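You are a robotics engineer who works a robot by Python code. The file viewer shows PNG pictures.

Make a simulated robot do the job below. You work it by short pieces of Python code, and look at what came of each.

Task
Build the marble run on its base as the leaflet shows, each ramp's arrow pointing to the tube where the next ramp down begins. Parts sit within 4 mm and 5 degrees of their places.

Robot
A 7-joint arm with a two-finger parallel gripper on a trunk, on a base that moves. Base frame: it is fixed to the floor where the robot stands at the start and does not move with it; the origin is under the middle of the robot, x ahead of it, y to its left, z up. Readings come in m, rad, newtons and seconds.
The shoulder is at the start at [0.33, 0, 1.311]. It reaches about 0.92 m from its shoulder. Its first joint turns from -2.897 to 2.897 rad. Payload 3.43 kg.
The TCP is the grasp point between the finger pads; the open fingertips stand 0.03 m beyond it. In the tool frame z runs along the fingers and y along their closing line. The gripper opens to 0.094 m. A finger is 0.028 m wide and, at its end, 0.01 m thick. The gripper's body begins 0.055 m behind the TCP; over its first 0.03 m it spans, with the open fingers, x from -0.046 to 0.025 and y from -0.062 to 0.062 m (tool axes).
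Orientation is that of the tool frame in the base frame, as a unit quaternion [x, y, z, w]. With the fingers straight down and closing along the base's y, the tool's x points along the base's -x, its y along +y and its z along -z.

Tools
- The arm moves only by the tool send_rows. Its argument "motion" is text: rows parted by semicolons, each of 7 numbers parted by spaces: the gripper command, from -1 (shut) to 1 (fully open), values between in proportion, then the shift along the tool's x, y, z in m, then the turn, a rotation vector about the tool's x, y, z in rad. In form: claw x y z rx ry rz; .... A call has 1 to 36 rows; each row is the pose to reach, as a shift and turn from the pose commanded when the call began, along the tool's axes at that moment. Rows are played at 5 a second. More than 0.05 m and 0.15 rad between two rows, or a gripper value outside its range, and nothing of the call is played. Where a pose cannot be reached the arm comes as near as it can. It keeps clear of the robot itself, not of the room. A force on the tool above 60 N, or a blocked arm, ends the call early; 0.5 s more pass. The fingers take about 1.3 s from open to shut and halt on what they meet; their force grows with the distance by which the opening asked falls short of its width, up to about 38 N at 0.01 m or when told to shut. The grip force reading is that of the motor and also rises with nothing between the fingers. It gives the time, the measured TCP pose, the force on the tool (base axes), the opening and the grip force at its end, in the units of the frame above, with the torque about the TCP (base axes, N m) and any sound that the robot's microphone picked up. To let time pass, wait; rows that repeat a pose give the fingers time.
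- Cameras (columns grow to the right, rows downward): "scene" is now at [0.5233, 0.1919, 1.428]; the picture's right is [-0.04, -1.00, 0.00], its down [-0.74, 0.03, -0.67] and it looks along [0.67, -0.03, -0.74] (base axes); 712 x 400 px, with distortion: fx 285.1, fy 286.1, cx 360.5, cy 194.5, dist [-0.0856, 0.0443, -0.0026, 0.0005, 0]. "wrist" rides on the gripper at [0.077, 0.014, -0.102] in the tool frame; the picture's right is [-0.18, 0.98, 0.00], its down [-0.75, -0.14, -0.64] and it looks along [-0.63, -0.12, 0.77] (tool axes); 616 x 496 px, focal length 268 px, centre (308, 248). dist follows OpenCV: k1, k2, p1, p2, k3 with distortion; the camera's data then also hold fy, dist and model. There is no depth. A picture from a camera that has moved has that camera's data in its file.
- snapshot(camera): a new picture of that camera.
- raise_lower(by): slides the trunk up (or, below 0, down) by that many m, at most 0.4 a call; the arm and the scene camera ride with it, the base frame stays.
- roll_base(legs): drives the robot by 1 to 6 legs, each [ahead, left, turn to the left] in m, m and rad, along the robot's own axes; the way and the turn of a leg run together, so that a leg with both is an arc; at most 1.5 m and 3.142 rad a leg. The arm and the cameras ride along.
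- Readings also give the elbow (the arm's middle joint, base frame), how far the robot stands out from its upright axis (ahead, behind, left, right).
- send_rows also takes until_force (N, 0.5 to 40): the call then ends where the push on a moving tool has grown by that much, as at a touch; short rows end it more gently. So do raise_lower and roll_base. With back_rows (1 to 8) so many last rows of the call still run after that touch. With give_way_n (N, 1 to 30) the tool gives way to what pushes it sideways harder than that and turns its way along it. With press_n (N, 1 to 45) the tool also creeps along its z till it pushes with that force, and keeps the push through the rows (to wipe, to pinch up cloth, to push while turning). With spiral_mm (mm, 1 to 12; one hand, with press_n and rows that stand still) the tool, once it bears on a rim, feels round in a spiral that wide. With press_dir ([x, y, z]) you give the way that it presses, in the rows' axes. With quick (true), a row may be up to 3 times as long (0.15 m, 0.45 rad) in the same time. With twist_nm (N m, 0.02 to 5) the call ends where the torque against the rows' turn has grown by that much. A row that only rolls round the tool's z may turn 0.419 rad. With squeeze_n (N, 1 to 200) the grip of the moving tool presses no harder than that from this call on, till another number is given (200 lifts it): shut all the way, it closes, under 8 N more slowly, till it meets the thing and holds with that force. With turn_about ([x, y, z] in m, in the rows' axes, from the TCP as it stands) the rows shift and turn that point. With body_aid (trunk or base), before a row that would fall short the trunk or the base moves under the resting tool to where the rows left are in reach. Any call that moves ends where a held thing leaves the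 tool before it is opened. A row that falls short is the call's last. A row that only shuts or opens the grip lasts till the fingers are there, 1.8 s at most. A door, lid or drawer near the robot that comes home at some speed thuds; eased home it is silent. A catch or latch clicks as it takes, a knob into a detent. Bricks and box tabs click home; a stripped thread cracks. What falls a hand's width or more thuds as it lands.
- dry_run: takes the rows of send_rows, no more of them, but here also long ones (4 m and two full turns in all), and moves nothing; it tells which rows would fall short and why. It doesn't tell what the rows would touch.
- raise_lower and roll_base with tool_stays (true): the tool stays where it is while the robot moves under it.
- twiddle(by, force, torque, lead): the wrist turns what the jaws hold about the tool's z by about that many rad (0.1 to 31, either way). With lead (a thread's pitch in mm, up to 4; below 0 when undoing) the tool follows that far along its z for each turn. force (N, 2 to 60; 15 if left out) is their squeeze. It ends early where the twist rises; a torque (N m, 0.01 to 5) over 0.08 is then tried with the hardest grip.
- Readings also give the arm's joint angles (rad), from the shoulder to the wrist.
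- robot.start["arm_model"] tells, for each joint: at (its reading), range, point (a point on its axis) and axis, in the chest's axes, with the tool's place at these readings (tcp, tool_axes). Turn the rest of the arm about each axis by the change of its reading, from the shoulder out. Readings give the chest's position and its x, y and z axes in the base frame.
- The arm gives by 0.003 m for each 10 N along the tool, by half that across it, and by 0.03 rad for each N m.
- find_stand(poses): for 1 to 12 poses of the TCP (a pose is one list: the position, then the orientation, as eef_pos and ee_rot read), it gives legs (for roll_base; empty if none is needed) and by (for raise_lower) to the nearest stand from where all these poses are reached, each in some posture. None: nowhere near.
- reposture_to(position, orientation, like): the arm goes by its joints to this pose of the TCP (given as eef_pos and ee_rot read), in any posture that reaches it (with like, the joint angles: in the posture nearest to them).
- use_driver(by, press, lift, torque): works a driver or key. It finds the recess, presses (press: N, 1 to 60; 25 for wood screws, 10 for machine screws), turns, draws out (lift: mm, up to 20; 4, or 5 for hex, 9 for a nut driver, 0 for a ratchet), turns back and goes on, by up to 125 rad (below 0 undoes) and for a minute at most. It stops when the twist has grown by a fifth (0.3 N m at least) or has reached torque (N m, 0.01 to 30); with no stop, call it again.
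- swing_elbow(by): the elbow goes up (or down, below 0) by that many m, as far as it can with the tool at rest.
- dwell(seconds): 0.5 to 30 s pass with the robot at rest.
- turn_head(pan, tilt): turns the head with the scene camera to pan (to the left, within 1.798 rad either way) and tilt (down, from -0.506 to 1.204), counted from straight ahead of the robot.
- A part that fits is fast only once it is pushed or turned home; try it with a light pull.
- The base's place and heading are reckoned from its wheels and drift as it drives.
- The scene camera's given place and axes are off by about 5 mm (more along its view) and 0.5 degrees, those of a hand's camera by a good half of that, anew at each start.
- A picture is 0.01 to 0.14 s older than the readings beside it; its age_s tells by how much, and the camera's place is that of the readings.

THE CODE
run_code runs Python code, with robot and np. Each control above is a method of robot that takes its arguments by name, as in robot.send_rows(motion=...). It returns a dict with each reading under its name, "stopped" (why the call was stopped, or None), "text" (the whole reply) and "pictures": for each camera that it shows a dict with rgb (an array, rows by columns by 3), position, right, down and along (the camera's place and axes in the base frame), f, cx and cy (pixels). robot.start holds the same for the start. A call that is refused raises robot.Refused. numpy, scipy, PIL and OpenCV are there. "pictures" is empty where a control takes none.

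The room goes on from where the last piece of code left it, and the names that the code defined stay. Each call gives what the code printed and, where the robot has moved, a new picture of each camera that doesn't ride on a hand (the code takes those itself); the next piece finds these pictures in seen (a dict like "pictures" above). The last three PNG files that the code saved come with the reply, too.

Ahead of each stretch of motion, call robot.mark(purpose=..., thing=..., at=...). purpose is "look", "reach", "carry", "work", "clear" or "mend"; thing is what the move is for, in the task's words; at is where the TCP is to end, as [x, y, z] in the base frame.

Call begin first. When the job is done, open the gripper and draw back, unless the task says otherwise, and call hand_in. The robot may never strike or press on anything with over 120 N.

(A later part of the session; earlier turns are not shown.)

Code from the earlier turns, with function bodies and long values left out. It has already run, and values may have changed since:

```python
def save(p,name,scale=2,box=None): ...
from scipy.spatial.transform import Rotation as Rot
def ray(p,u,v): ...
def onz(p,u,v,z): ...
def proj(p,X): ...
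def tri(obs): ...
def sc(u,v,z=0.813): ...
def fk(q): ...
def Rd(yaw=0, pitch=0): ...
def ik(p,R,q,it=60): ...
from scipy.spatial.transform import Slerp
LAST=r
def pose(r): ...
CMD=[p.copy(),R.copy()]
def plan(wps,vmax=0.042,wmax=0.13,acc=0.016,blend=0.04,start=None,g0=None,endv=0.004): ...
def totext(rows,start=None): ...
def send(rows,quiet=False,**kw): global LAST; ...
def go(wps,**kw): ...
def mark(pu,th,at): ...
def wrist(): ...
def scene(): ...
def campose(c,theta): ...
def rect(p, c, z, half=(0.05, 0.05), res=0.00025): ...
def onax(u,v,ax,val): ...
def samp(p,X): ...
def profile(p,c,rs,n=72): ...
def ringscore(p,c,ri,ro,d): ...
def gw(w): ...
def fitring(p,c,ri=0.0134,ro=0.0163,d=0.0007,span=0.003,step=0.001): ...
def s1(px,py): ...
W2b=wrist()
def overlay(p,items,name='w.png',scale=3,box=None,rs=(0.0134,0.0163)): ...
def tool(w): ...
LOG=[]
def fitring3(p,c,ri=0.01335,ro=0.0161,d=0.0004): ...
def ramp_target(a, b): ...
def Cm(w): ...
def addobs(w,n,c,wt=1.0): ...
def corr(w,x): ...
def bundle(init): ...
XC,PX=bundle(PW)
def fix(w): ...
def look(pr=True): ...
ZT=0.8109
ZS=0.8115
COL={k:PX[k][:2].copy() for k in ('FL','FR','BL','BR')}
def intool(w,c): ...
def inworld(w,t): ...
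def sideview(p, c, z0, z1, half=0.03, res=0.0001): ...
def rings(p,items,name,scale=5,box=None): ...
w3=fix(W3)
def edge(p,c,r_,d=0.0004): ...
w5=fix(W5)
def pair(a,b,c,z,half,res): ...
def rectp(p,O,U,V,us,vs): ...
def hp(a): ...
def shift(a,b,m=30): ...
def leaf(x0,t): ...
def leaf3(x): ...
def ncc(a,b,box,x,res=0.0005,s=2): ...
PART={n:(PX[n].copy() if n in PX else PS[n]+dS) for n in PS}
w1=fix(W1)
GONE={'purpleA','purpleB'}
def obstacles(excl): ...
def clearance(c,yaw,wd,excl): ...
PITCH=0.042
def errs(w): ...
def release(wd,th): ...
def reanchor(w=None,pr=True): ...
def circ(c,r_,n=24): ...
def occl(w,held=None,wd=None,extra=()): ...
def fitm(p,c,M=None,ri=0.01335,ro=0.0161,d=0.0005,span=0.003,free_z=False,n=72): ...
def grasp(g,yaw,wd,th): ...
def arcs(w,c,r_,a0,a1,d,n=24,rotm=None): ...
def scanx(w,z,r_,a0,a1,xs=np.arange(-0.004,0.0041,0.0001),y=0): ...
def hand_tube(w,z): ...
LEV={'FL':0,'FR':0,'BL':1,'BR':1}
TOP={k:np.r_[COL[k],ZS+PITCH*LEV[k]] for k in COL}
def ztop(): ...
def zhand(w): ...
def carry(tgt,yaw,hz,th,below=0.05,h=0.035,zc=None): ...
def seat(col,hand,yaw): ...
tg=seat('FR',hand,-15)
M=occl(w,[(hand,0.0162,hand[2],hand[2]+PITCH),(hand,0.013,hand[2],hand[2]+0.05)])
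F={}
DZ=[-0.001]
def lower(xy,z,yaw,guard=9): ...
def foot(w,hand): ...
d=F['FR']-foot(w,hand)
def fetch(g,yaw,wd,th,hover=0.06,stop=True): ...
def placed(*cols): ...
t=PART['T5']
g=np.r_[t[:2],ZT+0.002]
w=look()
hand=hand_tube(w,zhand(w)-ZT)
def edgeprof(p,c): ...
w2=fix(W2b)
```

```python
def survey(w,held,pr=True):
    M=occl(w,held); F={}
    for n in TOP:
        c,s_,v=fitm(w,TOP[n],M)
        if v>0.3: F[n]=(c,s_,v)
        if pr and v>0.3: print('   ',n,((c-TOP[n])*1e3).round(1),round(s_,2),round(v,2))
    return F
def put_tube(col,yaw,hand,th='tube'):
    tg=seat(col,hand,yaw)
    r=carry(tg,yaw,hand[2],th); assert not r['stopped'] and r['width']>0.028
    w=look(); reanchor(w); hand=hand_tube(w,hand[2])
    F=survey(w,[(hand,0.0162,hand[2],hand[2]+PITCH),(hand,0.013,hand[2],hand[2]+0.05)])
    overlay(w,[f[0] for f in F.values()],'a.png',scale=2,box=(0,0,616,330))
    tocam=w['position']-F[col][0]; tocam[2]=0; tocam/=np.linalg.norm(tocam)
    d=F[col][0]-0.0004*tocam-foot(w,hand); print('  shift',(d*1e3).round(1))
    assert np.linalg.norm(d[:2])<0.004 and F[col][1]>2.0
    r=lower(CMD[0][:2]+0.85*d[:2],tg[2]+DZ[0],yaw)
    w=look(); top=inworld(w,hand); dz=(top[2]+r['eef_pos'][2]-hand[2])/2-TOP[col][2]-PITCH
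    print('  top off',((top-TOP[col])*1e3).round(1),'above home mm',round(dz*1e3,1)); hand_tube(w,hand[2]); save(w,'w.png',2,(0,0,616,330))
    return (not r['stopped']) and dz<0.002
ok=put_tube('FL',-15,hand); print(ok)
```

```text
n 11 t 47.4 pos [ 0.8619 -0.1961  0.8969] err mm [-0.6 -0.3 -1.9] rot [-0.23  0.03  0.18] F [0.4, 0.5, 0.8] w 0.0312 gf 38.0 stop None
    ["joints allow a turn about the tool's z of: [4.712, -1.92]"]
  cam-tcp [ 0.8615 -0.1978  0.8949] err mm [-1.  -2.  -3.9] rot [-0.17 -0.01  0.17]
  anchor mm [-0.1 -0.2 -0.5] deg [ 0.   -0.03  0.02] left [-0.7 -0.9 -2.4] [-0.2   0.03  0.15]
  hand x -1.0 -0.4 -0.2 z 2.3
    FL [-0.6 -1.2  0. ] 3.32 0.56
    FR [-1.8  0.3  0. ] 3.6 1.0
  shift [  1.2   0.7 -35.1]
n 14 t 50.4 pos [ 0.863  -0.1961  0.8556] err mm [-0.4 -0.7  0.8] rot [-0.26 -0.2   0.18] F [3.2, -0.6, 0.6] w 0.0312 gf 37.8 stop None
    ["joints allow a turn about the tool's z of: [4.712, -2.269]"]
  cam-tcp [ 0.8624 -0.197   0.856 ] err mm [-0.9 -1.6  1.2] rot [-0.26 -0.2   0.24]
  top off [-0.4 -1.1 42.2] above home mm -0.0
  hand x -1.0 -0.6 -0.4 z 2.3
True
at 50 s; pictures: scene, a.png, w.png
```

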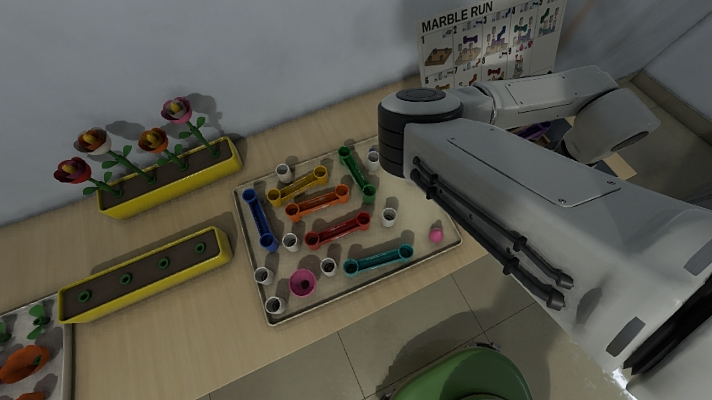

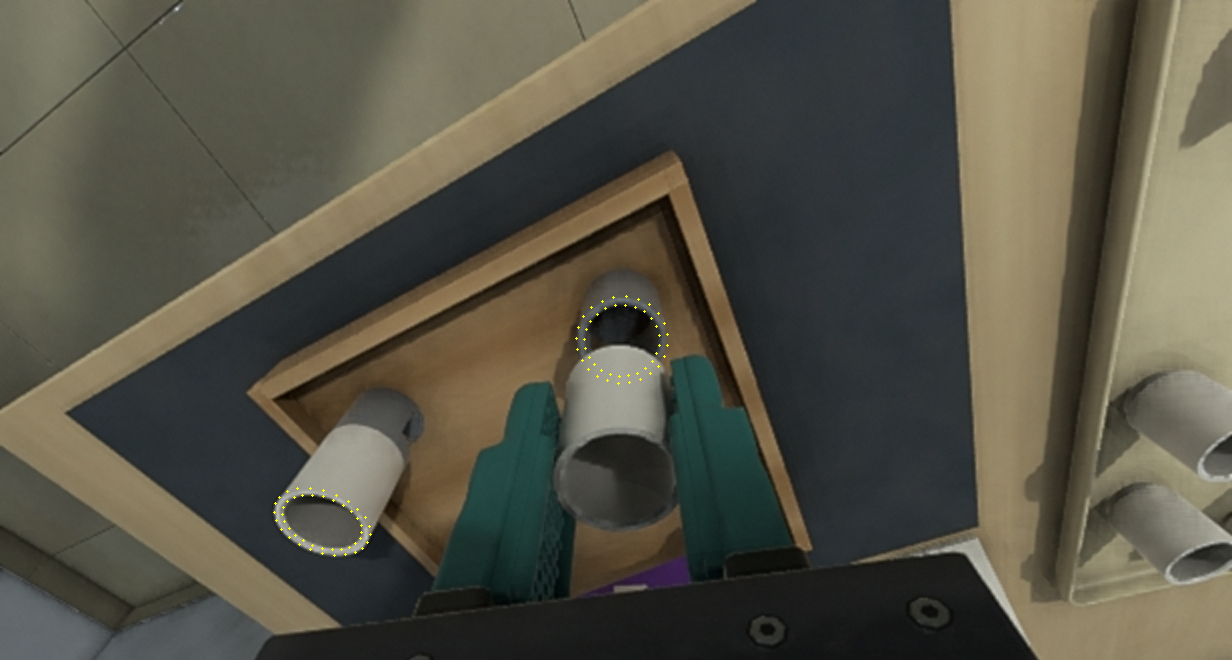

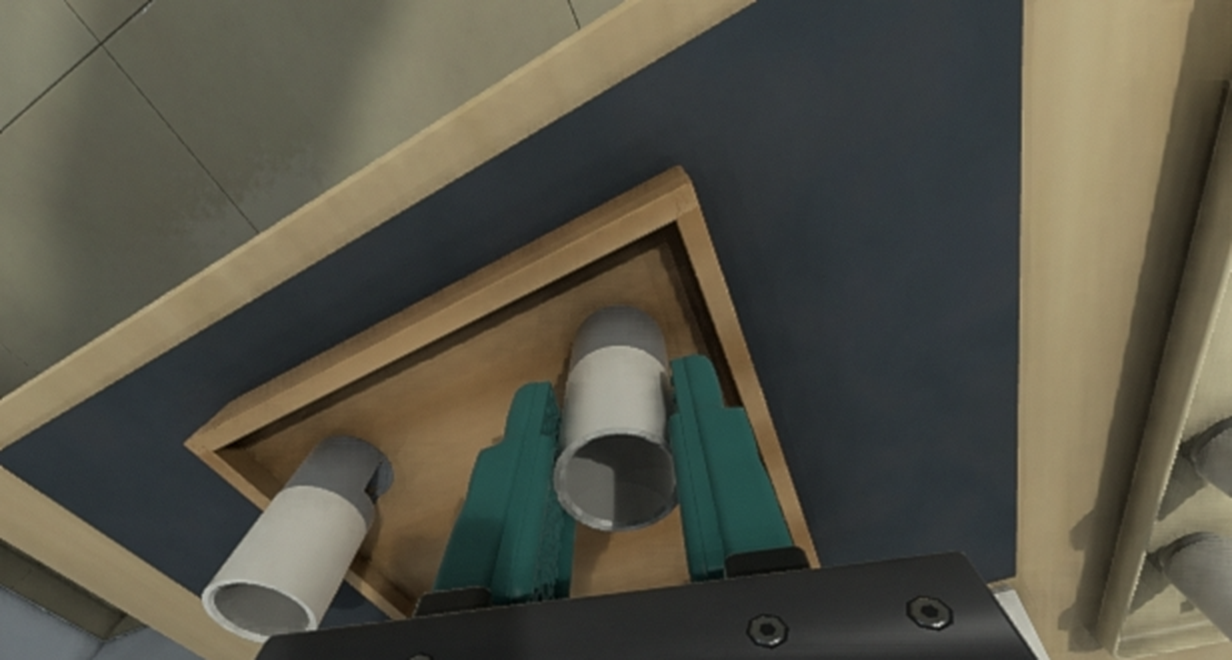

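```python
release(0.044,'tube'); placed('FL')
def ramp_pose(k,near):
    far='B' if near=='A' else 'A'; a,b=PART[k+near],PART[k+far]; d=b-a
    return (a+b)/2,np.degrees(np.arctan2(d[1],d[0]))
mid,yw=ramp_pose('blue','B'); print(mid,yw)
g=np.r_[mid[:2],ZT-0.004]
r=fetch(g,yw,0.033,'blue ramp',hover=0.07)
w=look(); reanchor(w)
def refit(w,names,span=0.003):
    M=occl(w); F={}
    for n in names:
        if n in GONE: continue
        c,s_,v=fitm(w,PART[n],M,span=span)
        if v>0.45: F[n]=c; print('   ',n,c[:2],((c-PART[n])*1e3).round(1)[:2],round(s_,2),round(v,2))
    return F
F=refit(w,PART); overlay(w,F.values(),scale=2.5,box=(0,0,616,330)); WBL=w
print(LAST['joint angles'],LAST['elbow'])
```

```text
n 1 t 51.4 pos [ 0.8636 -0.1945  0.8556] err mm [0.2 0.9 0.8] rot [-0.08  0.24  0.18] F [0.6, -0.9, 0.8] w 0.0439 gf 0.1 stop None
    ['mean force: [0.91, -0.84, 0.43]', "joints allow a turn about the tool's z of: [4.712, -2.269]"]
[1.0715 0.394  0.8109] 2.3643895509518673
n 20 t 55.8 pos [1.0707 0.3954 0.8795] err mm [-0.8  1.4 -1.4] rot [-0.11 -0.23 -0.07] F [0.2, 0.1, -0.1] w 0.0331 gf 0.2 stop None
    ["joints allow a turn about the tool's z of: [2.967, -2.967]"]
  cam-tcp [1.0709 0.3936 0.8789] err mm [-0.6 -0.4 -2. ] rot [-0.19 -0.21 -0.02]
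  anchor mm [-0.1  0.1 -0.2] deg [-0.06 -0.02  0.02] left [-0.4  0.3 -1. ] [-0.08 -0.2  -0.07]
    T8 [0.9905 0.344 ] [ 0.3 -3. ] 4.71 0.83
    blueA [1.1314 0.3945] [-0.5 -2. ] 2.87 0.88
    blueB [1.0113 0.3889] [ 0.2 -2.6] 4.1 1.0
    yellowB [1.1168 0.2217] [ 0.6 -2.8] 3.05 1.0
    orangeA [1.0551 0.3156] [-0.1 -2.5] 3.56 1.0
    orangeB [1.0503 0.1952] [ 0.6 -2.6] 2.95 0.76
    redA [0.9738 0.2996] [ 0.3 -2.7] 3.68 0.58
    greenA [1.1432 0.1476] [ 0.9 -2.5] 2.71 1.0
[-1.236, 1.351, 1.929, 1.22, -1.478, -1.159, -0.077] [0.7719, 0.4319, 1.2154]
at 56 s; pictures: scene, w.png
```

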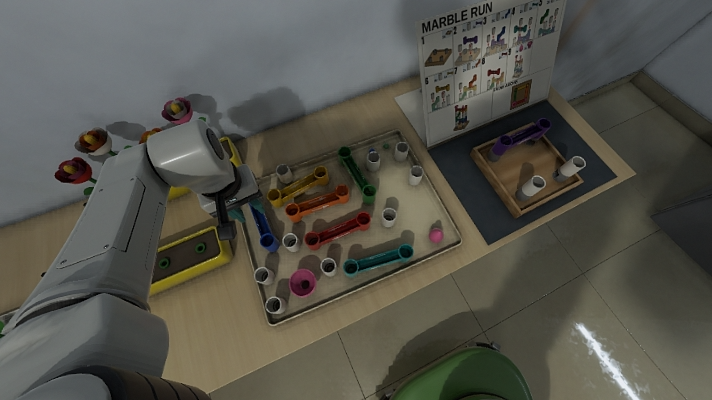

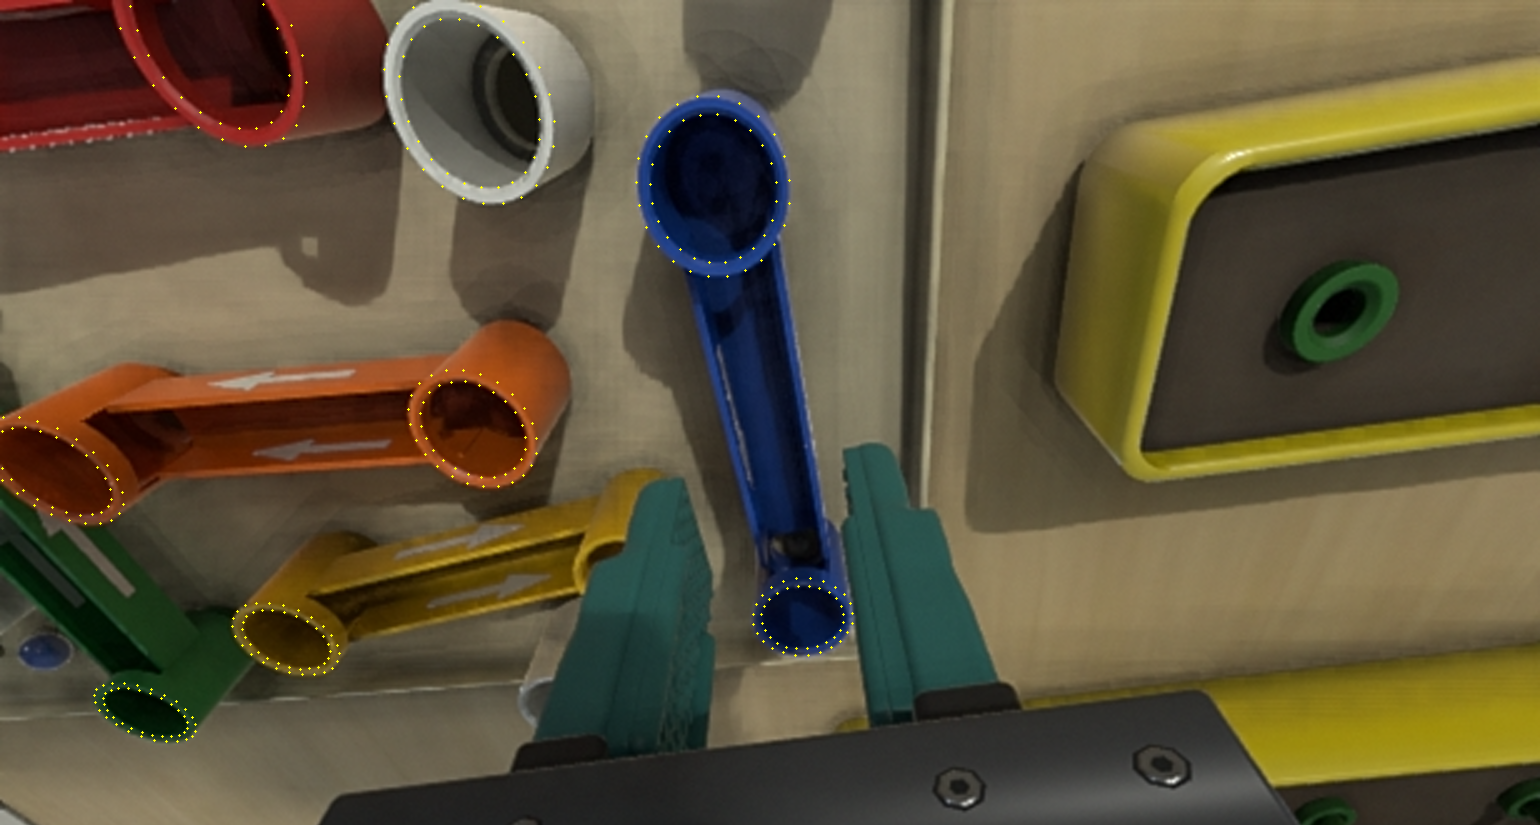

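```python
for n in ('T8','blueA','blueB','orangeA','redA'): PART[n]=F[n]+[-0.0005,0.0022,0]
a,b=F['blueB'],F['blueA']; mid=(a+b)/2; yw=np.degrees(np.arctan2(*(b-a)[[1,0]]))
g=CMD[0]+(mid-w['T'][0]); g[2]=ZT-0.004; print(g,yw)
r=grasp(g,yw,0.033,'blue ramp'); GONE|={'blueA','blueB'}
assert 0.02<r['width']<0.025
def hand_ramp(w,z):
    c,s_,v=fitm(w,inworld(w,[0.06,0,z]),d=0.0004,span=0.003); t=intool(w,c); print('  near end',(t*1e3).round(1),round(s_,2)); return t
w=look(); reanchor(w); ne=hand_ramp(w,zhand(w)-ZT)
def localize(w,F):
    nz0=0.6*(w['T'][0][2]-0.5*(LAST['eef_pos'][2]+CMD[0][2]-0.0007))
    nxy=0.5*(w['T'][0][:2]-0.5*(np.array(LAST['eef_pos'][:2])+CMD[0][:2]))
    A=[[1/0.0015,0,0],[0,1/0.0015,0],[0,0,1/0.0007]]; B=[nxy[0]/0.0015,nxy[1]/0.0015,nz0/0.0007]
    for n,(c,s_,v) in F.items():
        if v<0.5 or s_<2.2: continue
        d=TOP[n]-w['position']; k=d[:2]/-d[2]; sg=0.0005*max(1,np.linalg.norm(k))
        for j in (0,1):
            row=[0,0,k[j]/sg]; row[j]=1/sg; A.append(row); B.append((c[j]-TOP[n][j])/sg)
    n_=np.linalg.lstsq(np.array(A),np.array(B),rcond=None)[0]; print('  cam noise',(n_*1e3).round(1)); return n_
def ramp_hover(k,far,near,ne,yaw=None):
    m,yw=ramp_target(far,near); yw=yw if yaw is None else yw+round((yaw-yw)/360)*360
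    assert LEV[far]==LEV[near]
    cen=np.array([ne[0]-0.06,0,ne[2]]); tg=np.r_[m,TOP[near][2]+PITCH]-Rd(yw)@cen
    r=carry(tg,yw,ne[2],k+' ramp',h=0.02); assert not r['stopped'] and r['width']>0.02
    w=look(); reanchor(w); ne2=hand_ramp(w,ne[2]); cen=np.array([ne2[0]-0.06,0,ne[2]])
    held=[(cen+[x,0,0],0.0165 if abs(x)>0.05 else 0.013,ne[2],ne[2]+0.048) for x in np.linspace(-0.06,0.06,13)]
    F=survey(w,held); F={n:f for n,f in F.items() if n not in (far,near)}; n_=localize(w,F)
    overlay(w,[f[0] for f in F.values()],'a.png',scale=2,box=(0,0,616,330))
    d=np.r_[m,0]-(foot(w,cen)-n_); print('  shift',(d[:2]*1e3).round(1))
    return tg,yw,cen,d,w
tg,yw,cen,d,w=ramp_hover('blue','BR','FR',ne)
```

```text
[1.0716 0.3923 0.8069] 2.6646204994853577
n 6 t 57.8 pos [1.0707 0.3929 0.807 ] err mm [-0.9  0.6  0.1] rot [-0.34 -0.01  0.09] F [0.0, 0.6, -0.4] w 0.0223 gf 38.0 stop None
    ["joints allow a turn about the tool's z of: [2.967, -2.967]"]
  cam-tcp [1.0713 0.3919 0.8082] err mm [-0.3 -0.4  1.3] rot [-0.15 -0.17  0.04]
  anchor mm [-0.1  0.   0.1] deg [-0.   -0.02  0.02] left [-0.5  0.1  0.6] [-0.24 -0.07  0.04]
  near end [59.2  0.1 -3.6] 4.27
n 23 t 62.8 pos [ 0.924  -0.3178  0.9168] err mm [ 1.1 -1.8 -3.1] rot [ 0.11 -0.11 -0.03] F [-0.2, 1.1, -0.2] w 0.0223 gf 38.4 stop None
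    ["joints allow a turn about the tool's z of: [4.538, -1.92]"]
  cam-tcp [ 0.9241 -0.3174  0.9176] err mm [ 1.2 -1.4 -2.3] rot [ 0.15 -0.11  0.03]
  anchor mm [ 0.1 -0.2 -0.3] deg [ 0.05 -0.    0.02] left [ 1.  -1.4 -2.1] [ 0.08 -0.11 -0.02]
  near end [59.1 -0.  -3.6] 4.21
    FL [ 1.  -1.7  0. ] 5.12 0.61
    BL [ 0.8 -1.8  0. ] 2.93 1.0
  cam noise [ 1.  -1.5 -0.2]
  shift [-0.4 -0.2]
at 63 s; pictures: scene, a.png
```

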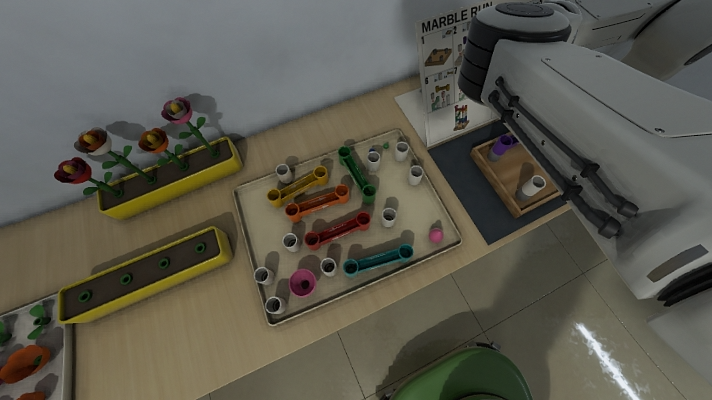

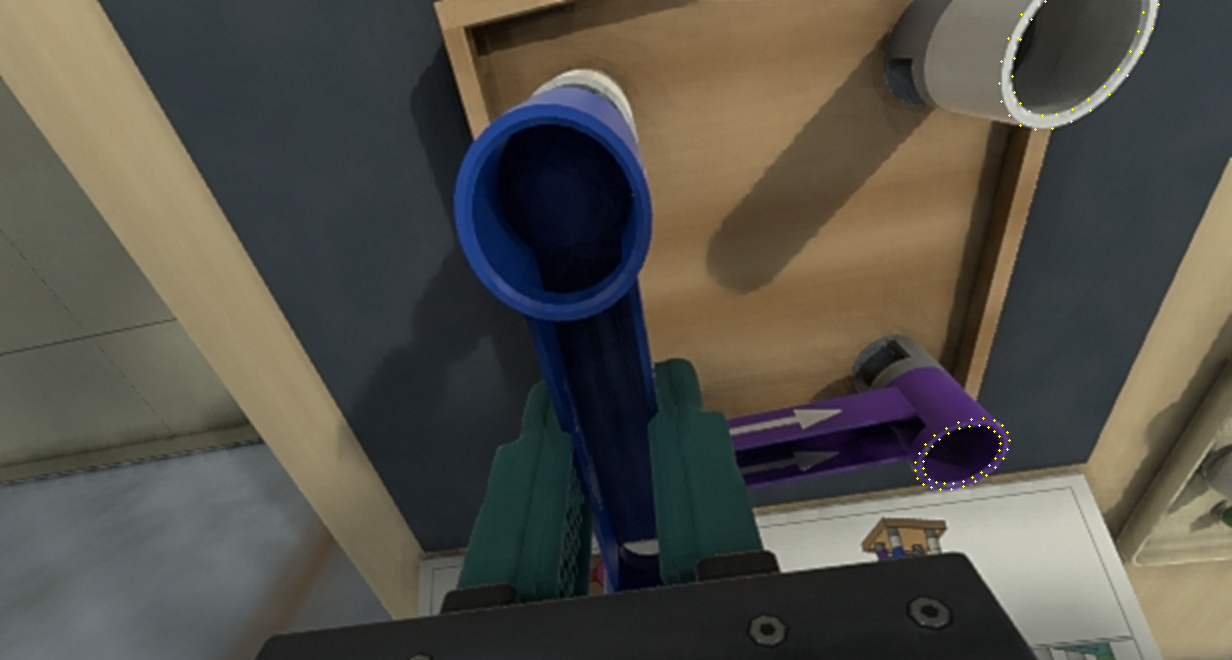

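```python
def ramp_down(tg,yw,cen,d,near):
    assert np.linalg.norm(d[:2])<0.004
    r=lower(CMD[0][:2]+0.85*d[:2],tg[2]+DZ[0],yw)
    w=look(); top=inworld(w,cen); dz=(top[2]+r['eef_pos'][2]-cen[2])/2-TOP[near][2]-PITCH
    print('  above home mm',round(dz*1e3,1),'torque',r['wrist_torque']); hand_ramp(w,cen[2]); save(w,'w.png',2,(0,0,616,330))
    return (not r['stopped']) and dz<0.002
ok=ramp_down(tg,yw,cen,d,'FR'); print(ok)
```

```text
n 11 t 65.2 pos [ 0.9241 -0.3155  0.8912] err mm [1.3 0.9 0.3] rot [ 0.11  0.   -0.03] F [-0.1, -0.1, 0.1] w 0.0223 gf 38.2 stop None
    ["joints allow a turn about the tool's z of: [4.538, -2.094]"]
  cam-tcp [ 0.9241 -0.3156  0.8919] err mm [1.3 0.8 1. ] rot [ 0.16 -0.   -0.03]
  above home mm -0.4 torque [0.0, -0.02, 0.02]
  near end [59.1 -0.  -3.6] 4.09
True
at 65 s; pictures: scene, w.png
```

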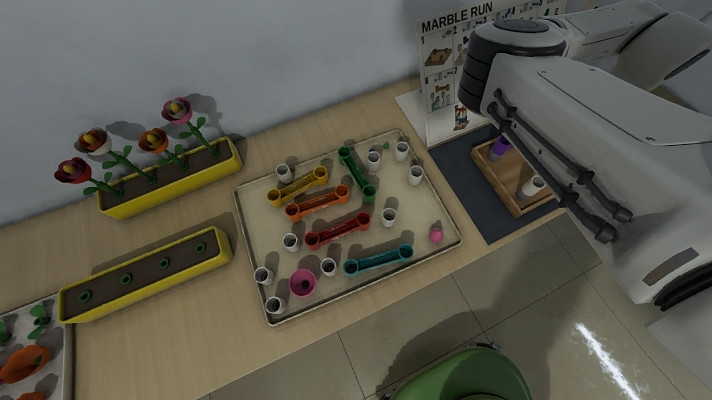

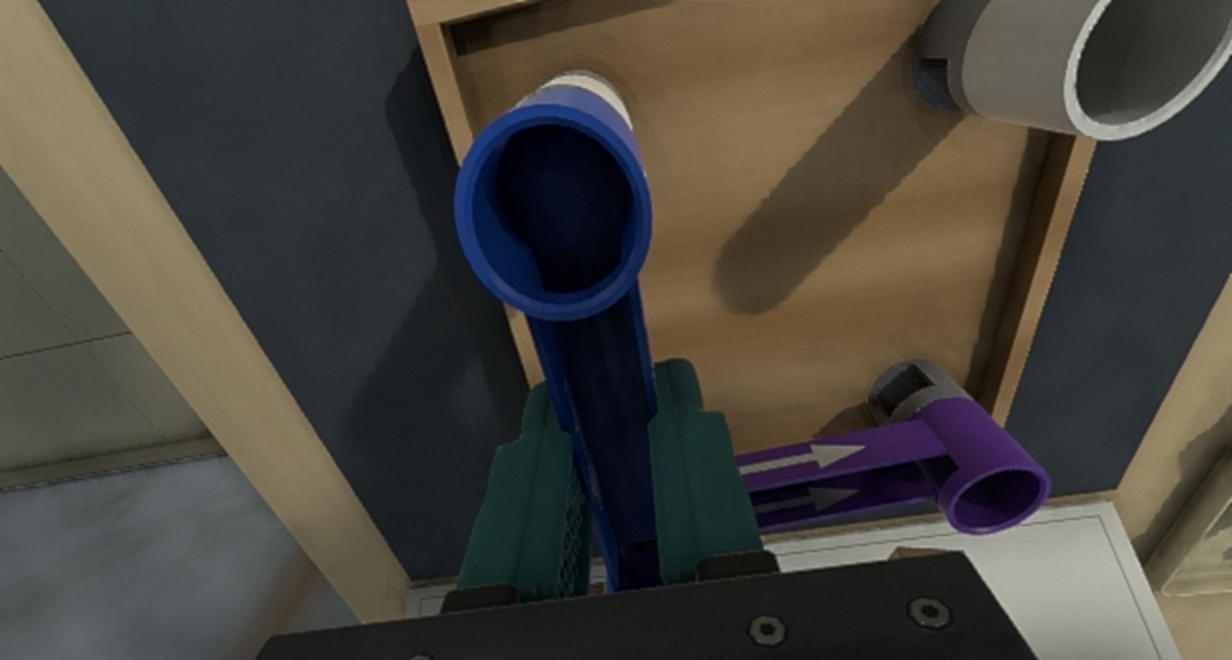

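```python
DZ[0]=-0.0017
def get_tube(n,yaw,stop=False,wd=0.044):
    t=PART[n]; g=np.r_[t[:2],ZT+0.002]
    print(n,'clearance',round(clearance(t,yaw,wd,{n})*1e3,1))
    r=fetch(g,yaw,wd,'tube',stop=stop); assert not r['stopped']
    if stop:
        w=look(); reanchor(w); c,s_,v=fitm(w,t,occl(w),span=0.004); print('  seen',((c-t)*1e3).round(1),s_,v); overlay(w,[c],'b.png',scale=2,box=(0,0,616,330))
        assert s_>2.8
        g=CMD[0]+(c-w['T'][0]); g[2]=ZT+0.002
        r=grasp(g,yaw,wd,'tube')
    GONE.add(n); assert 0.029<r['width']<0.033
    w=look(); reanchor(w); return hand_tube(w,zhand(w)-ZT)
def put_tube(col,yaw,hand,th='tube'):
    tg=seat(col,hand,yaw)
    r=carry(tg,yaw,hand[2],th); assert not r['stopped'] and r['width']>0.028
    w=look(); reanchor(w); hand=hand_tube(w,hand[2])
    F=survey(w,[(hand,0.0162,hand[2],hand[2]+PITCH),(hand,0.013,hand[2],hand[2]+0.05)])
    overlay(w,[f[0] for f in F.values()],'a.png',scale=2,box=(0,0,616,330))
    tocam=w['position']-F[col][0]; tocam[2]=0; tocam/=np.linalg.norm(tocam)
    d=F[col][0]-0.0008*tocam-foot(w,hand); print('  shift',(d*1e3).round(1))
    assert np.linalg.norm(d[:2])<0.004 and F[col][1]>2.0
    r=lower(CMD[0][:2]+0.85*d[:2],tg[2]+DZ[0],yaw)
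    w=look(); top=inworld(w,hand); dz=(top[2]+r['eef_pos'][2]-hand[2])/2-TOP[col][2]-PITCH
    print('  top off',((top-TOP[col])*1e3).round(1),'above home mm',round(dz*1e3,1)); hand_tube(w,hand[2]); save(w,'w.png',2,(0,0,616,330))
    return (not r['stopped']) and dz<0.002
release(0.044,'blue ramp'); placed('FR','BR')
hand=get_tube('T4',0)
ok=put_tube('BL',0,hand); print(ok)
```

```text
n 1 t 66.2 pos [ 0.9244 -0.3155  0.8908] err mm [ 1.6  0.9 -0.1] rot [ 0.11  0.   -0.03] F [0.4, -0.2, 0.7] w 0.044 gf 0.1 stop None
    ['mean force: [-0.02, -0.39, 0.1]', "joints allow a turn about the tool's z of: [4.538, -2.094]"]
T4 clearance 46.4
n 17 t 70.9 pos [1.0203 0.0165 0.8131] err mm [ 1.2 -1.5  0.2] rot [0.11 0.   0.  ] F [-0.3, 0.3, -0.4] w 0.0309 gf 37.7 stop None
    ["joints allow a turn about the tool's z of: [4.189, -2.793]"]
  cam-tcp [1.0198 0.0158 0.8125] err mm [ 0.6 -2.3 -0.4] rot [0.16 0.07 0.  ]
  anchor mm [ 0.1 -0.2 -0. ] deg [ 0.    0.   -0.01] left [ 0.8 -1.7 -0.1] [0.13 0.03 0.01]
  hand x -0.2 0.3 -0.1 z 1.9
n 11 t 73.7 pos [ 0.9829 -0.1967  0.9432] err mm [-0.3 -0.8  2.8] rot [0.11 0.   0.  ] F [0.3, -0.6, -0.2] w 0.0309 gf 37.9 stop None
    ["joints allow a turn about the tool's z of: [4.363, -1.92]"]
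  cam-tcp [ 0.984  -0.197   0.9431] err mm [ 0.9 -1.1  2.6] rot [ 0.16 -0.01  0.  ]
  anchor mm [ 0.  -0.1  0.2] deg [-0.01 -0.    0.  ] left [ 0.3 -0.9  2.4] [ 0.14 -0.    0.  ]
  hand x -0.5 0.4 0.2 z 1.9
    BL [ 0.4 -1.6  0. ] 2.81 0.64
    BR [ 0.5 -1.   0. ] 3.03 1.0
  shift [  0.6  -0.8 -41.6]
n 14 t 76.6 pos [ 0.9839 -0.1976  0.8976] err mm [ 0.2 -0.9  1.9] rot [ 0.    0.   -0.11] F [0.0, -0.2, 3.6] w 0.0309 gf 38.4 stop None
    ["joints allow a turn about the tool's z of: [4.363, -2.094]"]
  cam-tcp [ 0.9834 -0.1969  0.8968] err mm [-0.3 -0.2  1. ] rot [ 0.11  0.01 -0.07]
  top off [-0.1 -1.  41.3] above home mm -0.3
  hand x -0.5 0.4 0.1 z 1.9
True
at 77 s; pictures: scene, a.png, w.png
```

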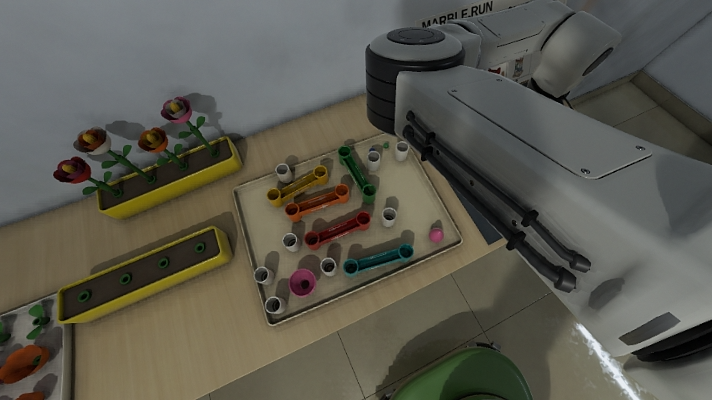

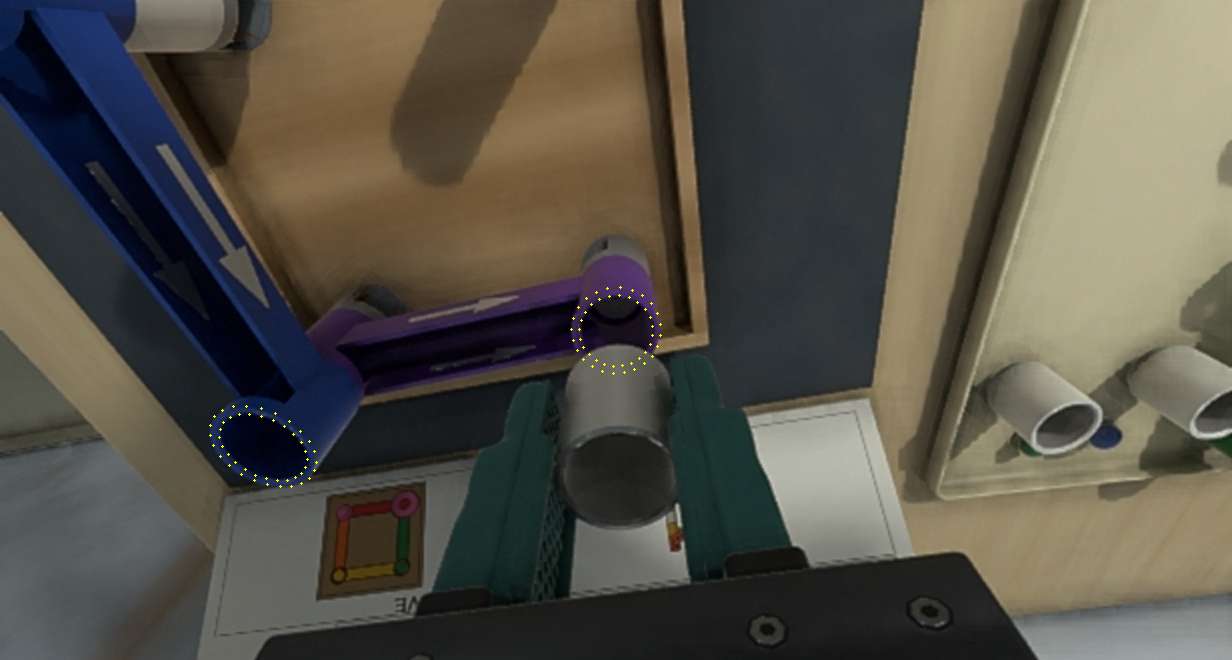

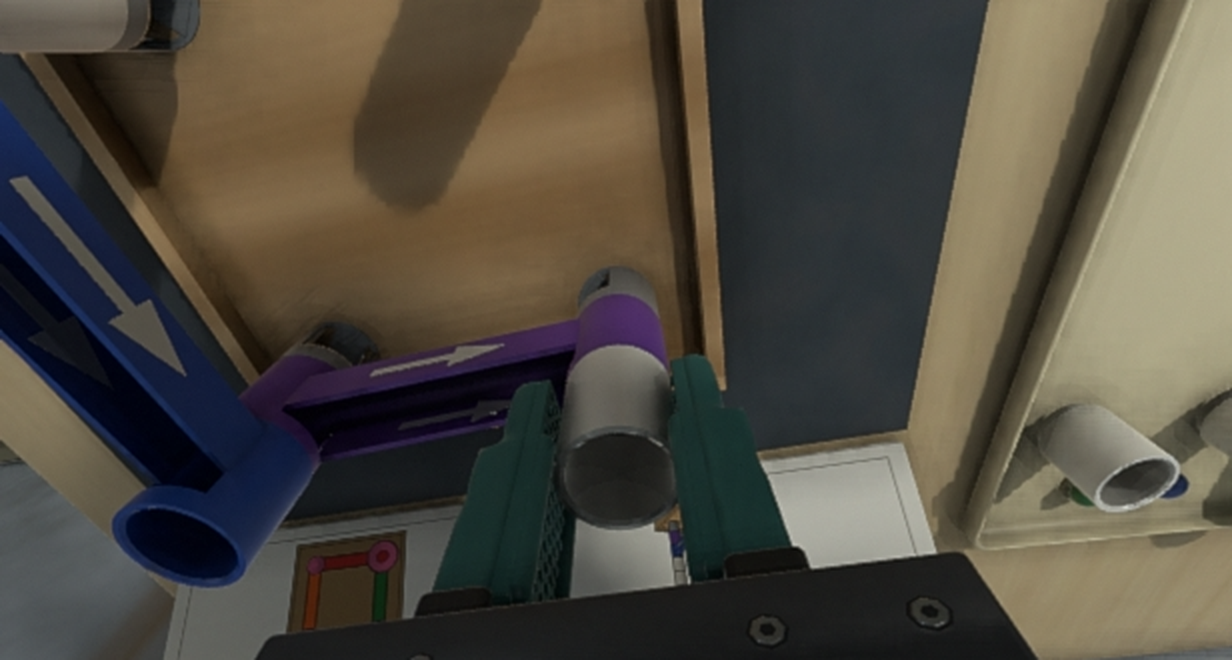

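```python
wl=LOG[-2][0]; F=refit(wl,['T3','T2'],0.004); PART['T3']=F['T3']+[-0.0004,0.0012,0]
release(0.044,'tube'); placed('BL')
hand=get_tube('T3',0)
ok=put_tube('FL',0,hand); print(ok)
```

```text
T3 [1.0927 0.015 ] [-0.1 -0.1] 3.27 1.0
n 1 t 77.8 pos [ 0.9842 -0.1977  0.8972] err mm [ 0.5 -1.   1.5] rot [ 0.    0.11 -0.23] F [0.6, -1.1, 0.5] w 0.044 gf 0.1 stop None
    ['mean force: [0.08, 0.16, 0.53]', "joints allow a turn about the tool's z of: [4.363, -2.094]"]
T3 clearance 22.5
n 14 t 81.8 pos [1.0907 0.018  0.8134] err mm [-1.6  1.8  0.5] rot [ 0.11  0.11 -0.23] F [0.1, -0.3, 1.9] w 0.0308 gf 38.1 stop None
    ["joints allow a turn about the tool's z of: [3.84, -2.618]"]
  cam-tcp [1.0921 0.0175 0.8134] err mm [-0.2  1.3  0.5] rot [ 0.26  0.11 -0.12]
  anchor mm [-0.1  0.1  0. ] deg [ 0.01  0.01 -0.  ] left [-0.8  1.4  0.5] [ 0.17  0.1  -0.18]
  hand x -1.6 -1.3 -1.6 z 2.3
n 13 t 84.8 pos [ 0.8596 -0.1959  0.942 ] err mm [-2.1  0.1  1.2] rot [-0.11  0.23 -0.11] F [0.1, -1.0, 0.1] w 0.0308 gf 38.0 stop None
    ["joints allow a turn about the tool's z of: [4.887, -1.396]"]
  cam-tcp [ 0.8602 -0.1951  0.9429] err mm [-1.4  0.9  2.2] rot [-0.06  0.2  -0.13]
  anchor mm [-0. -0.  0.] deg [-0.    0.02 -0.  ] left [-1.7  0.5  1.6] [-0.08  0.2  -0.12]
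  hand x -1.9 -1.6 -1.3 z 2.3
    FL [ 0.8 -0.   0. ] 3.68 0.61
    FR [0.3 1.9 0. ] 3.1 1.0
  shift [  3.2  -1.  -41.2]
n 14 t 87.8 pos [ 0.865  -0.1963  0.8976] err mm [0.7 0.6 1.5] rot [-0.34  0.46 -0.23] F [-1.7, -1.0, 7.2] w 0.0308 gf 37.7 stop None
    ["joints allow a turn about the tool's z of: [4.887, -1.745]"]
  cam-tcp [ 0.8638 -0.196   0.8967] err mm [-0.5  0.9  0.7] rot [-0.29  0.4  -0.05]
  top off [ 2.1  0.  41. ] above home mm -0.6
  hand x -1.8 -1.5 -0.8 z 2.3
True
at 88 s; pictures: scene, a.png, w.png
```

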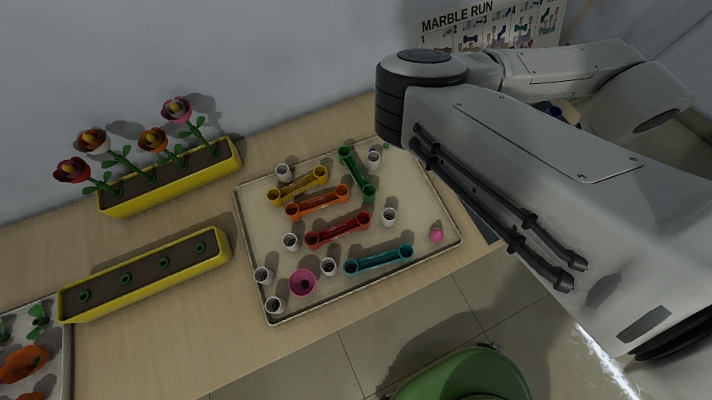

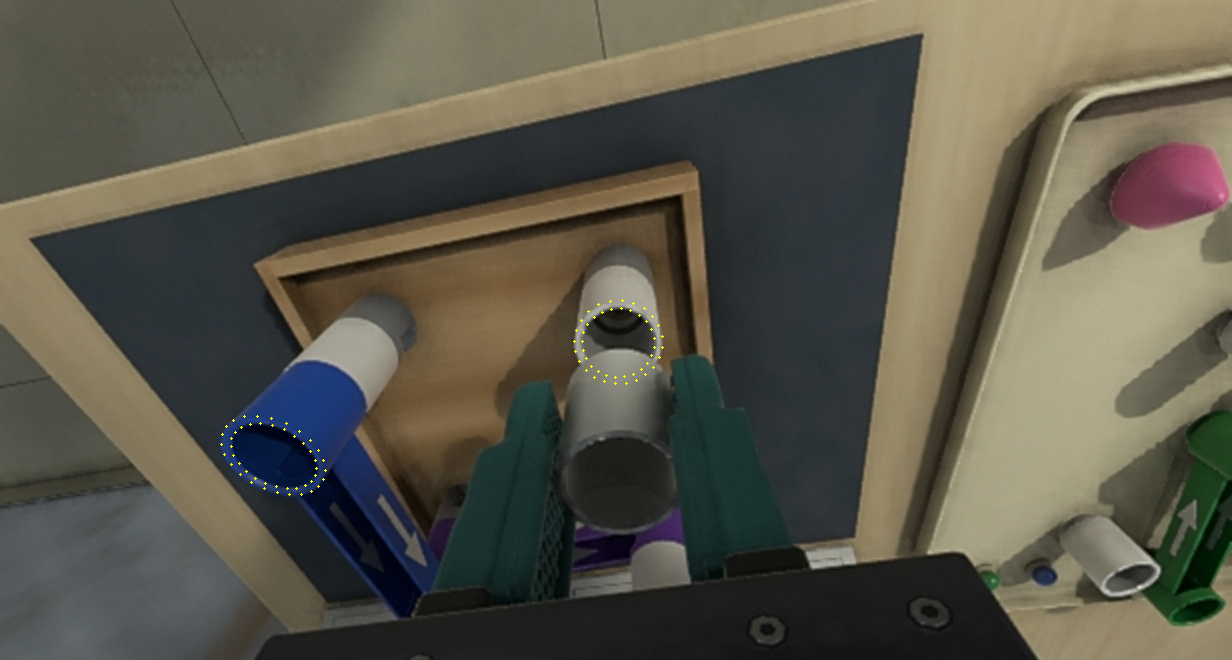

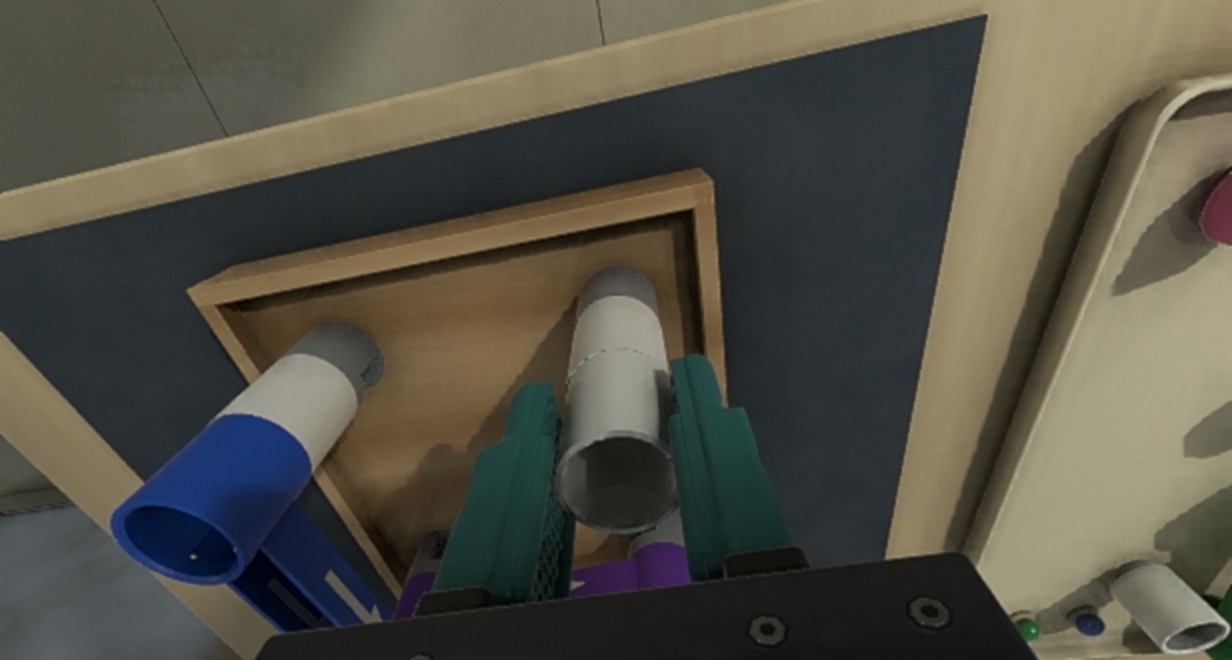

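```python
release(0.044,'tube'); placed('FL')
mid,yw=ramp_pose('teal','B'); print(mid,yw,clearance(mid,yw,0.033,{'tealA','tealB'}))
g=np.r_[mid[:2],ZT-0.004]
print(robot.dry_run(motion=totext([(np.r_[g[:2],0.95],Rd(yw),0),(g,Rd(yw),0),(np.r_[g[:2],0.95],Rd(40),0),(np.array([0.863,-0.1,0.98]),Rd(-40),0),(np.array([0.863,-0.256,0.93]),Rd(-90),0)]))['text'])
r=fetch(g,yw,0.033,'teal ramp',hover=0.07)
w=look(); reanchor(w)
F=refit(w,PART); overlay(w,F.values(),scale=2.5,box=(0,0,616,330)); WTE=w
print(LAST['joint angles'],LAST['elbow'])
```

```text
n 1 t 89.0 pos [ 0.8654 -0.1961  0.8973] err mm [1.1 0.8 1.2] rot [-0.34  0.57 -0.11] F [0.0, -0.2, 0.3] w 0.044 gf 0.0 stop None
    ['mean force: [-0.06, -0.1, 0.95]', "joints allow a turn about the tool's z of: [4.887, -1.745]"]
[0.8741 0.1928 0.8109] 80.04605837968114 0.0454617307653617
every row is in reach
n 16 t 92.7 pos [0.8754 0.1935 0.8817] err mm [1.3 0.7 0.8] rot [-0.07  0.09  0.14] F [-0.1, 0.4, -0.2] w 0.0332 gf 0.1 stop None
    ["joints allow a turn about the tool's z of: [0.698, -1.396]"]
  cam-tcp [0.8755 0.1923 0.8811] err mm [ 1.4 -0.4  0.2] rot [-0.14  0.11  0.15]
  anchor mm [ 0.1 -0.   0.1] deg [0.01 0.01 0.  ] left [1.3 0.2 0.4] [-0.12  0.09  0.14]
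    T1 [1.1625 0.3034] [ 1.4 -1.5] 2.23 0.56
    T7 [0.9531 0.1245] [ 1.7 -1.9] 3.14 1.0
    T11 [0.9079 0.2903] [ 1.5 -2.6] 3.8 0.69
    yellowB [1.1175 0.2226] [ 1.4 -1.8] 2.6 1.0
    orangeB [1.0515 0.1963] [ 1.9 -1.5] 2.61 1.0
    redB [0.9695 0.1802] [ 1.7 -1.7] 2.87 1.0
    greenB [1.0241 0.1396] [ 2. -2.] 2.69 1.0
    tealA [0.886  0.2488] [ 1.5 -3. ] 3.34 0.85
    tealB [0.8658 0.1307] [ 2. -3.] 3.89 1.0
[-1.449, 1.299, 2.11, 2.164, -1.03, -1.307, -2.258] [0.6967, 0.4504, 1.1902]
at 93 s; pictures: scene, w.png
```

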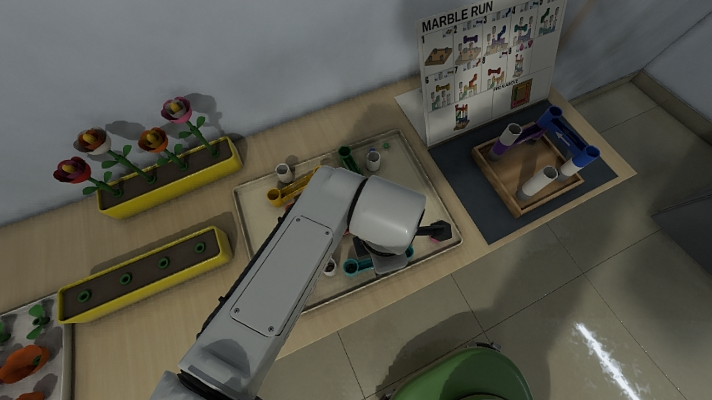

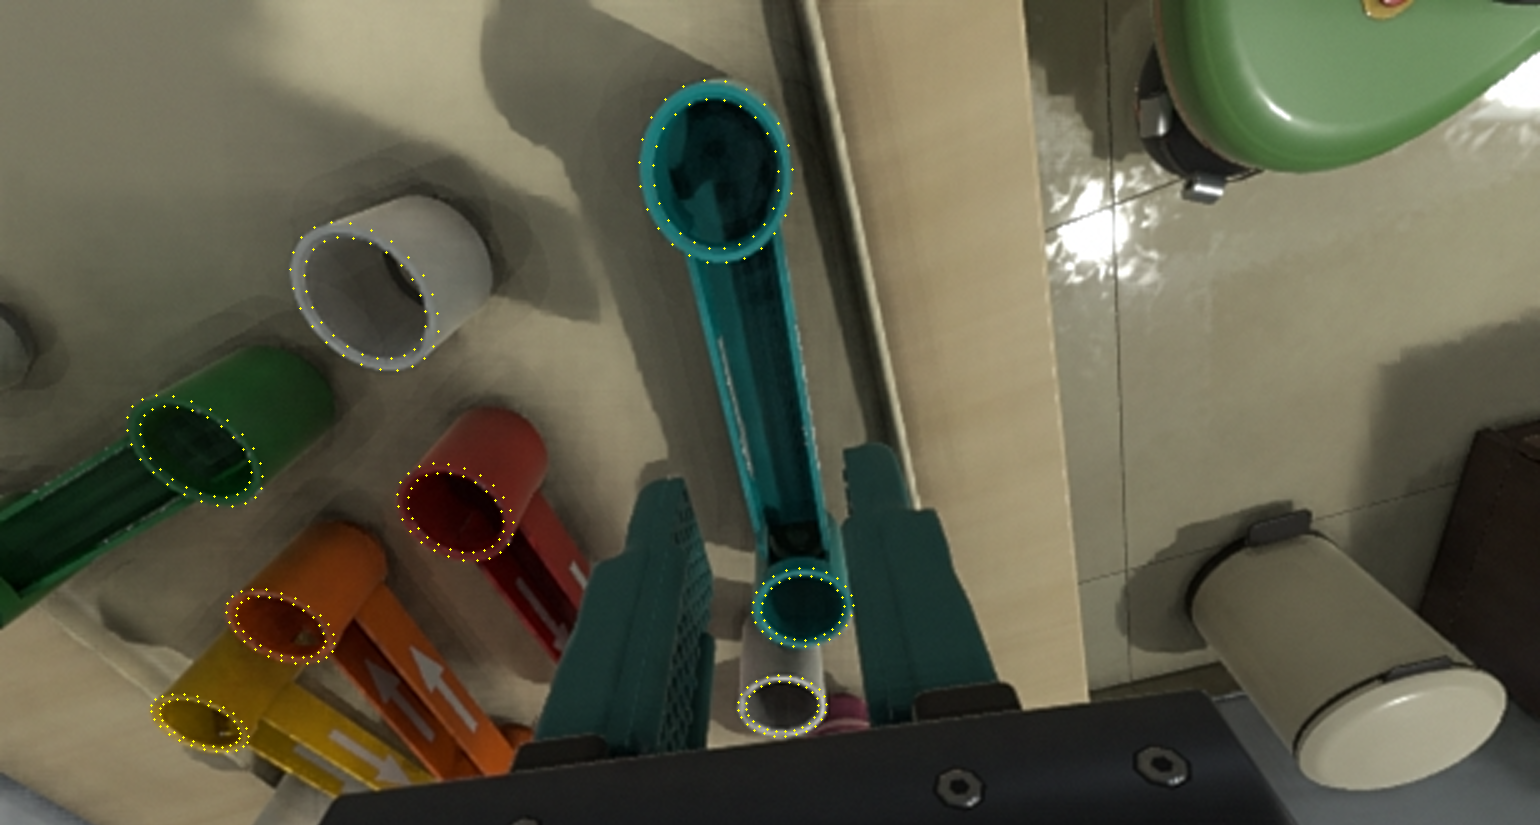

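```python
for n in ('T11',): PART[n]=F[n]+[-0.0017,0.0018,0]
def get_ramp(k,near,F,w,wd=0.033):
    far='B' if near=='A' else 'A'
    a,b=F[k+near],F[k+far]; mid=(a+b)/2; yw=np.degrees(np.arctan2(*(b-a)[[1,0]]))
    assert abs(np.linalg.norm(a-b)-0.12)<0.002
    g=CMD[0]+(mid-w['T'][0])+0.4*w['err']*0; g[2]=ZT-0.004; print(g,yw)
    r=grasp(g,yw,wd,k+' ramp'); GONE.update({k+'A',k+'B'})
    assert 0.02<r['width']<0.025
    w=look(); reanchor(w); return hand_ramp(w,zhand(w)-ZT)
ne=get_ramp('teal','B',F,w)
tg,yw,cen,d,w=ramp_hover('teal','FR','FL',ne); print(yw,LAST['joint angles'],LAST['elbow'])
```

```text
[0.8746 0.1902 0.8069] 80.27709403991904
n 6 t 95.0 pos [0.875  0.1889 0.8073] err mm [ 0.4 -1.3  0.4] rot [-0.15  0.18 -0.09] F [0.2, -0.3, 4.0] w 0.0222 gf 38.3 stop None
    ["joints allow a turn about the tool's z of: [1.571, -1.745]"]
  cam-tcp [0.8765 0.1891 0.8055] err mm [ 1.9 -1.1 -1.4] rot [-0.21  0.17 -0.15]
  anchor mm [ 0.   0.  -0.1] deg [-0.02 -0.   -0.01] left [ 1.1 -1.2 -0.3] [-0.16  0.18 -0.11]
  near end [58.4  0.1 -4.3] 3.93
n 28 t 101.1 pos [ 0.8632 -0.2534  0.9624] err mm [-0.3  1.   1.2] rot [0.16 0.   0.11] F [-0.4, 1.0, -0.2] w 0.0222 gf 38.2 stop None
    ["joints allow a turn about the tool's z of: [3.316, -2.967]"]
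  cam-tcp [ 0.8629 -0.2545  0.9617] err mm [-0.6 -0.1  0.6] rot [ 0.18 -0.05  0.05]
  anchor mm [ 0.  -0.   0.1] deg [-0.01 -0.    0.  ] left [-0.5  0.4  0.8] [ 0.18 -0.02  0.08]
  near end [58.4  0.1 -4.3] 3.98
    BL [0.1 0.7 0. ] 3.75 0.68
    BR [0.3 1.3 0. ] 3.13 1.0
  cam noise [ 0.3  0.8 -0.2]
  shift [0.9 0.8]
-89.78502228298612 [0.082, 1.436, 1.827, 1.759, -1.388, -1.349, -0.307] [0.9842, 0.0416, 1.2472]
at 101 s; pictures: scene, a.png
```

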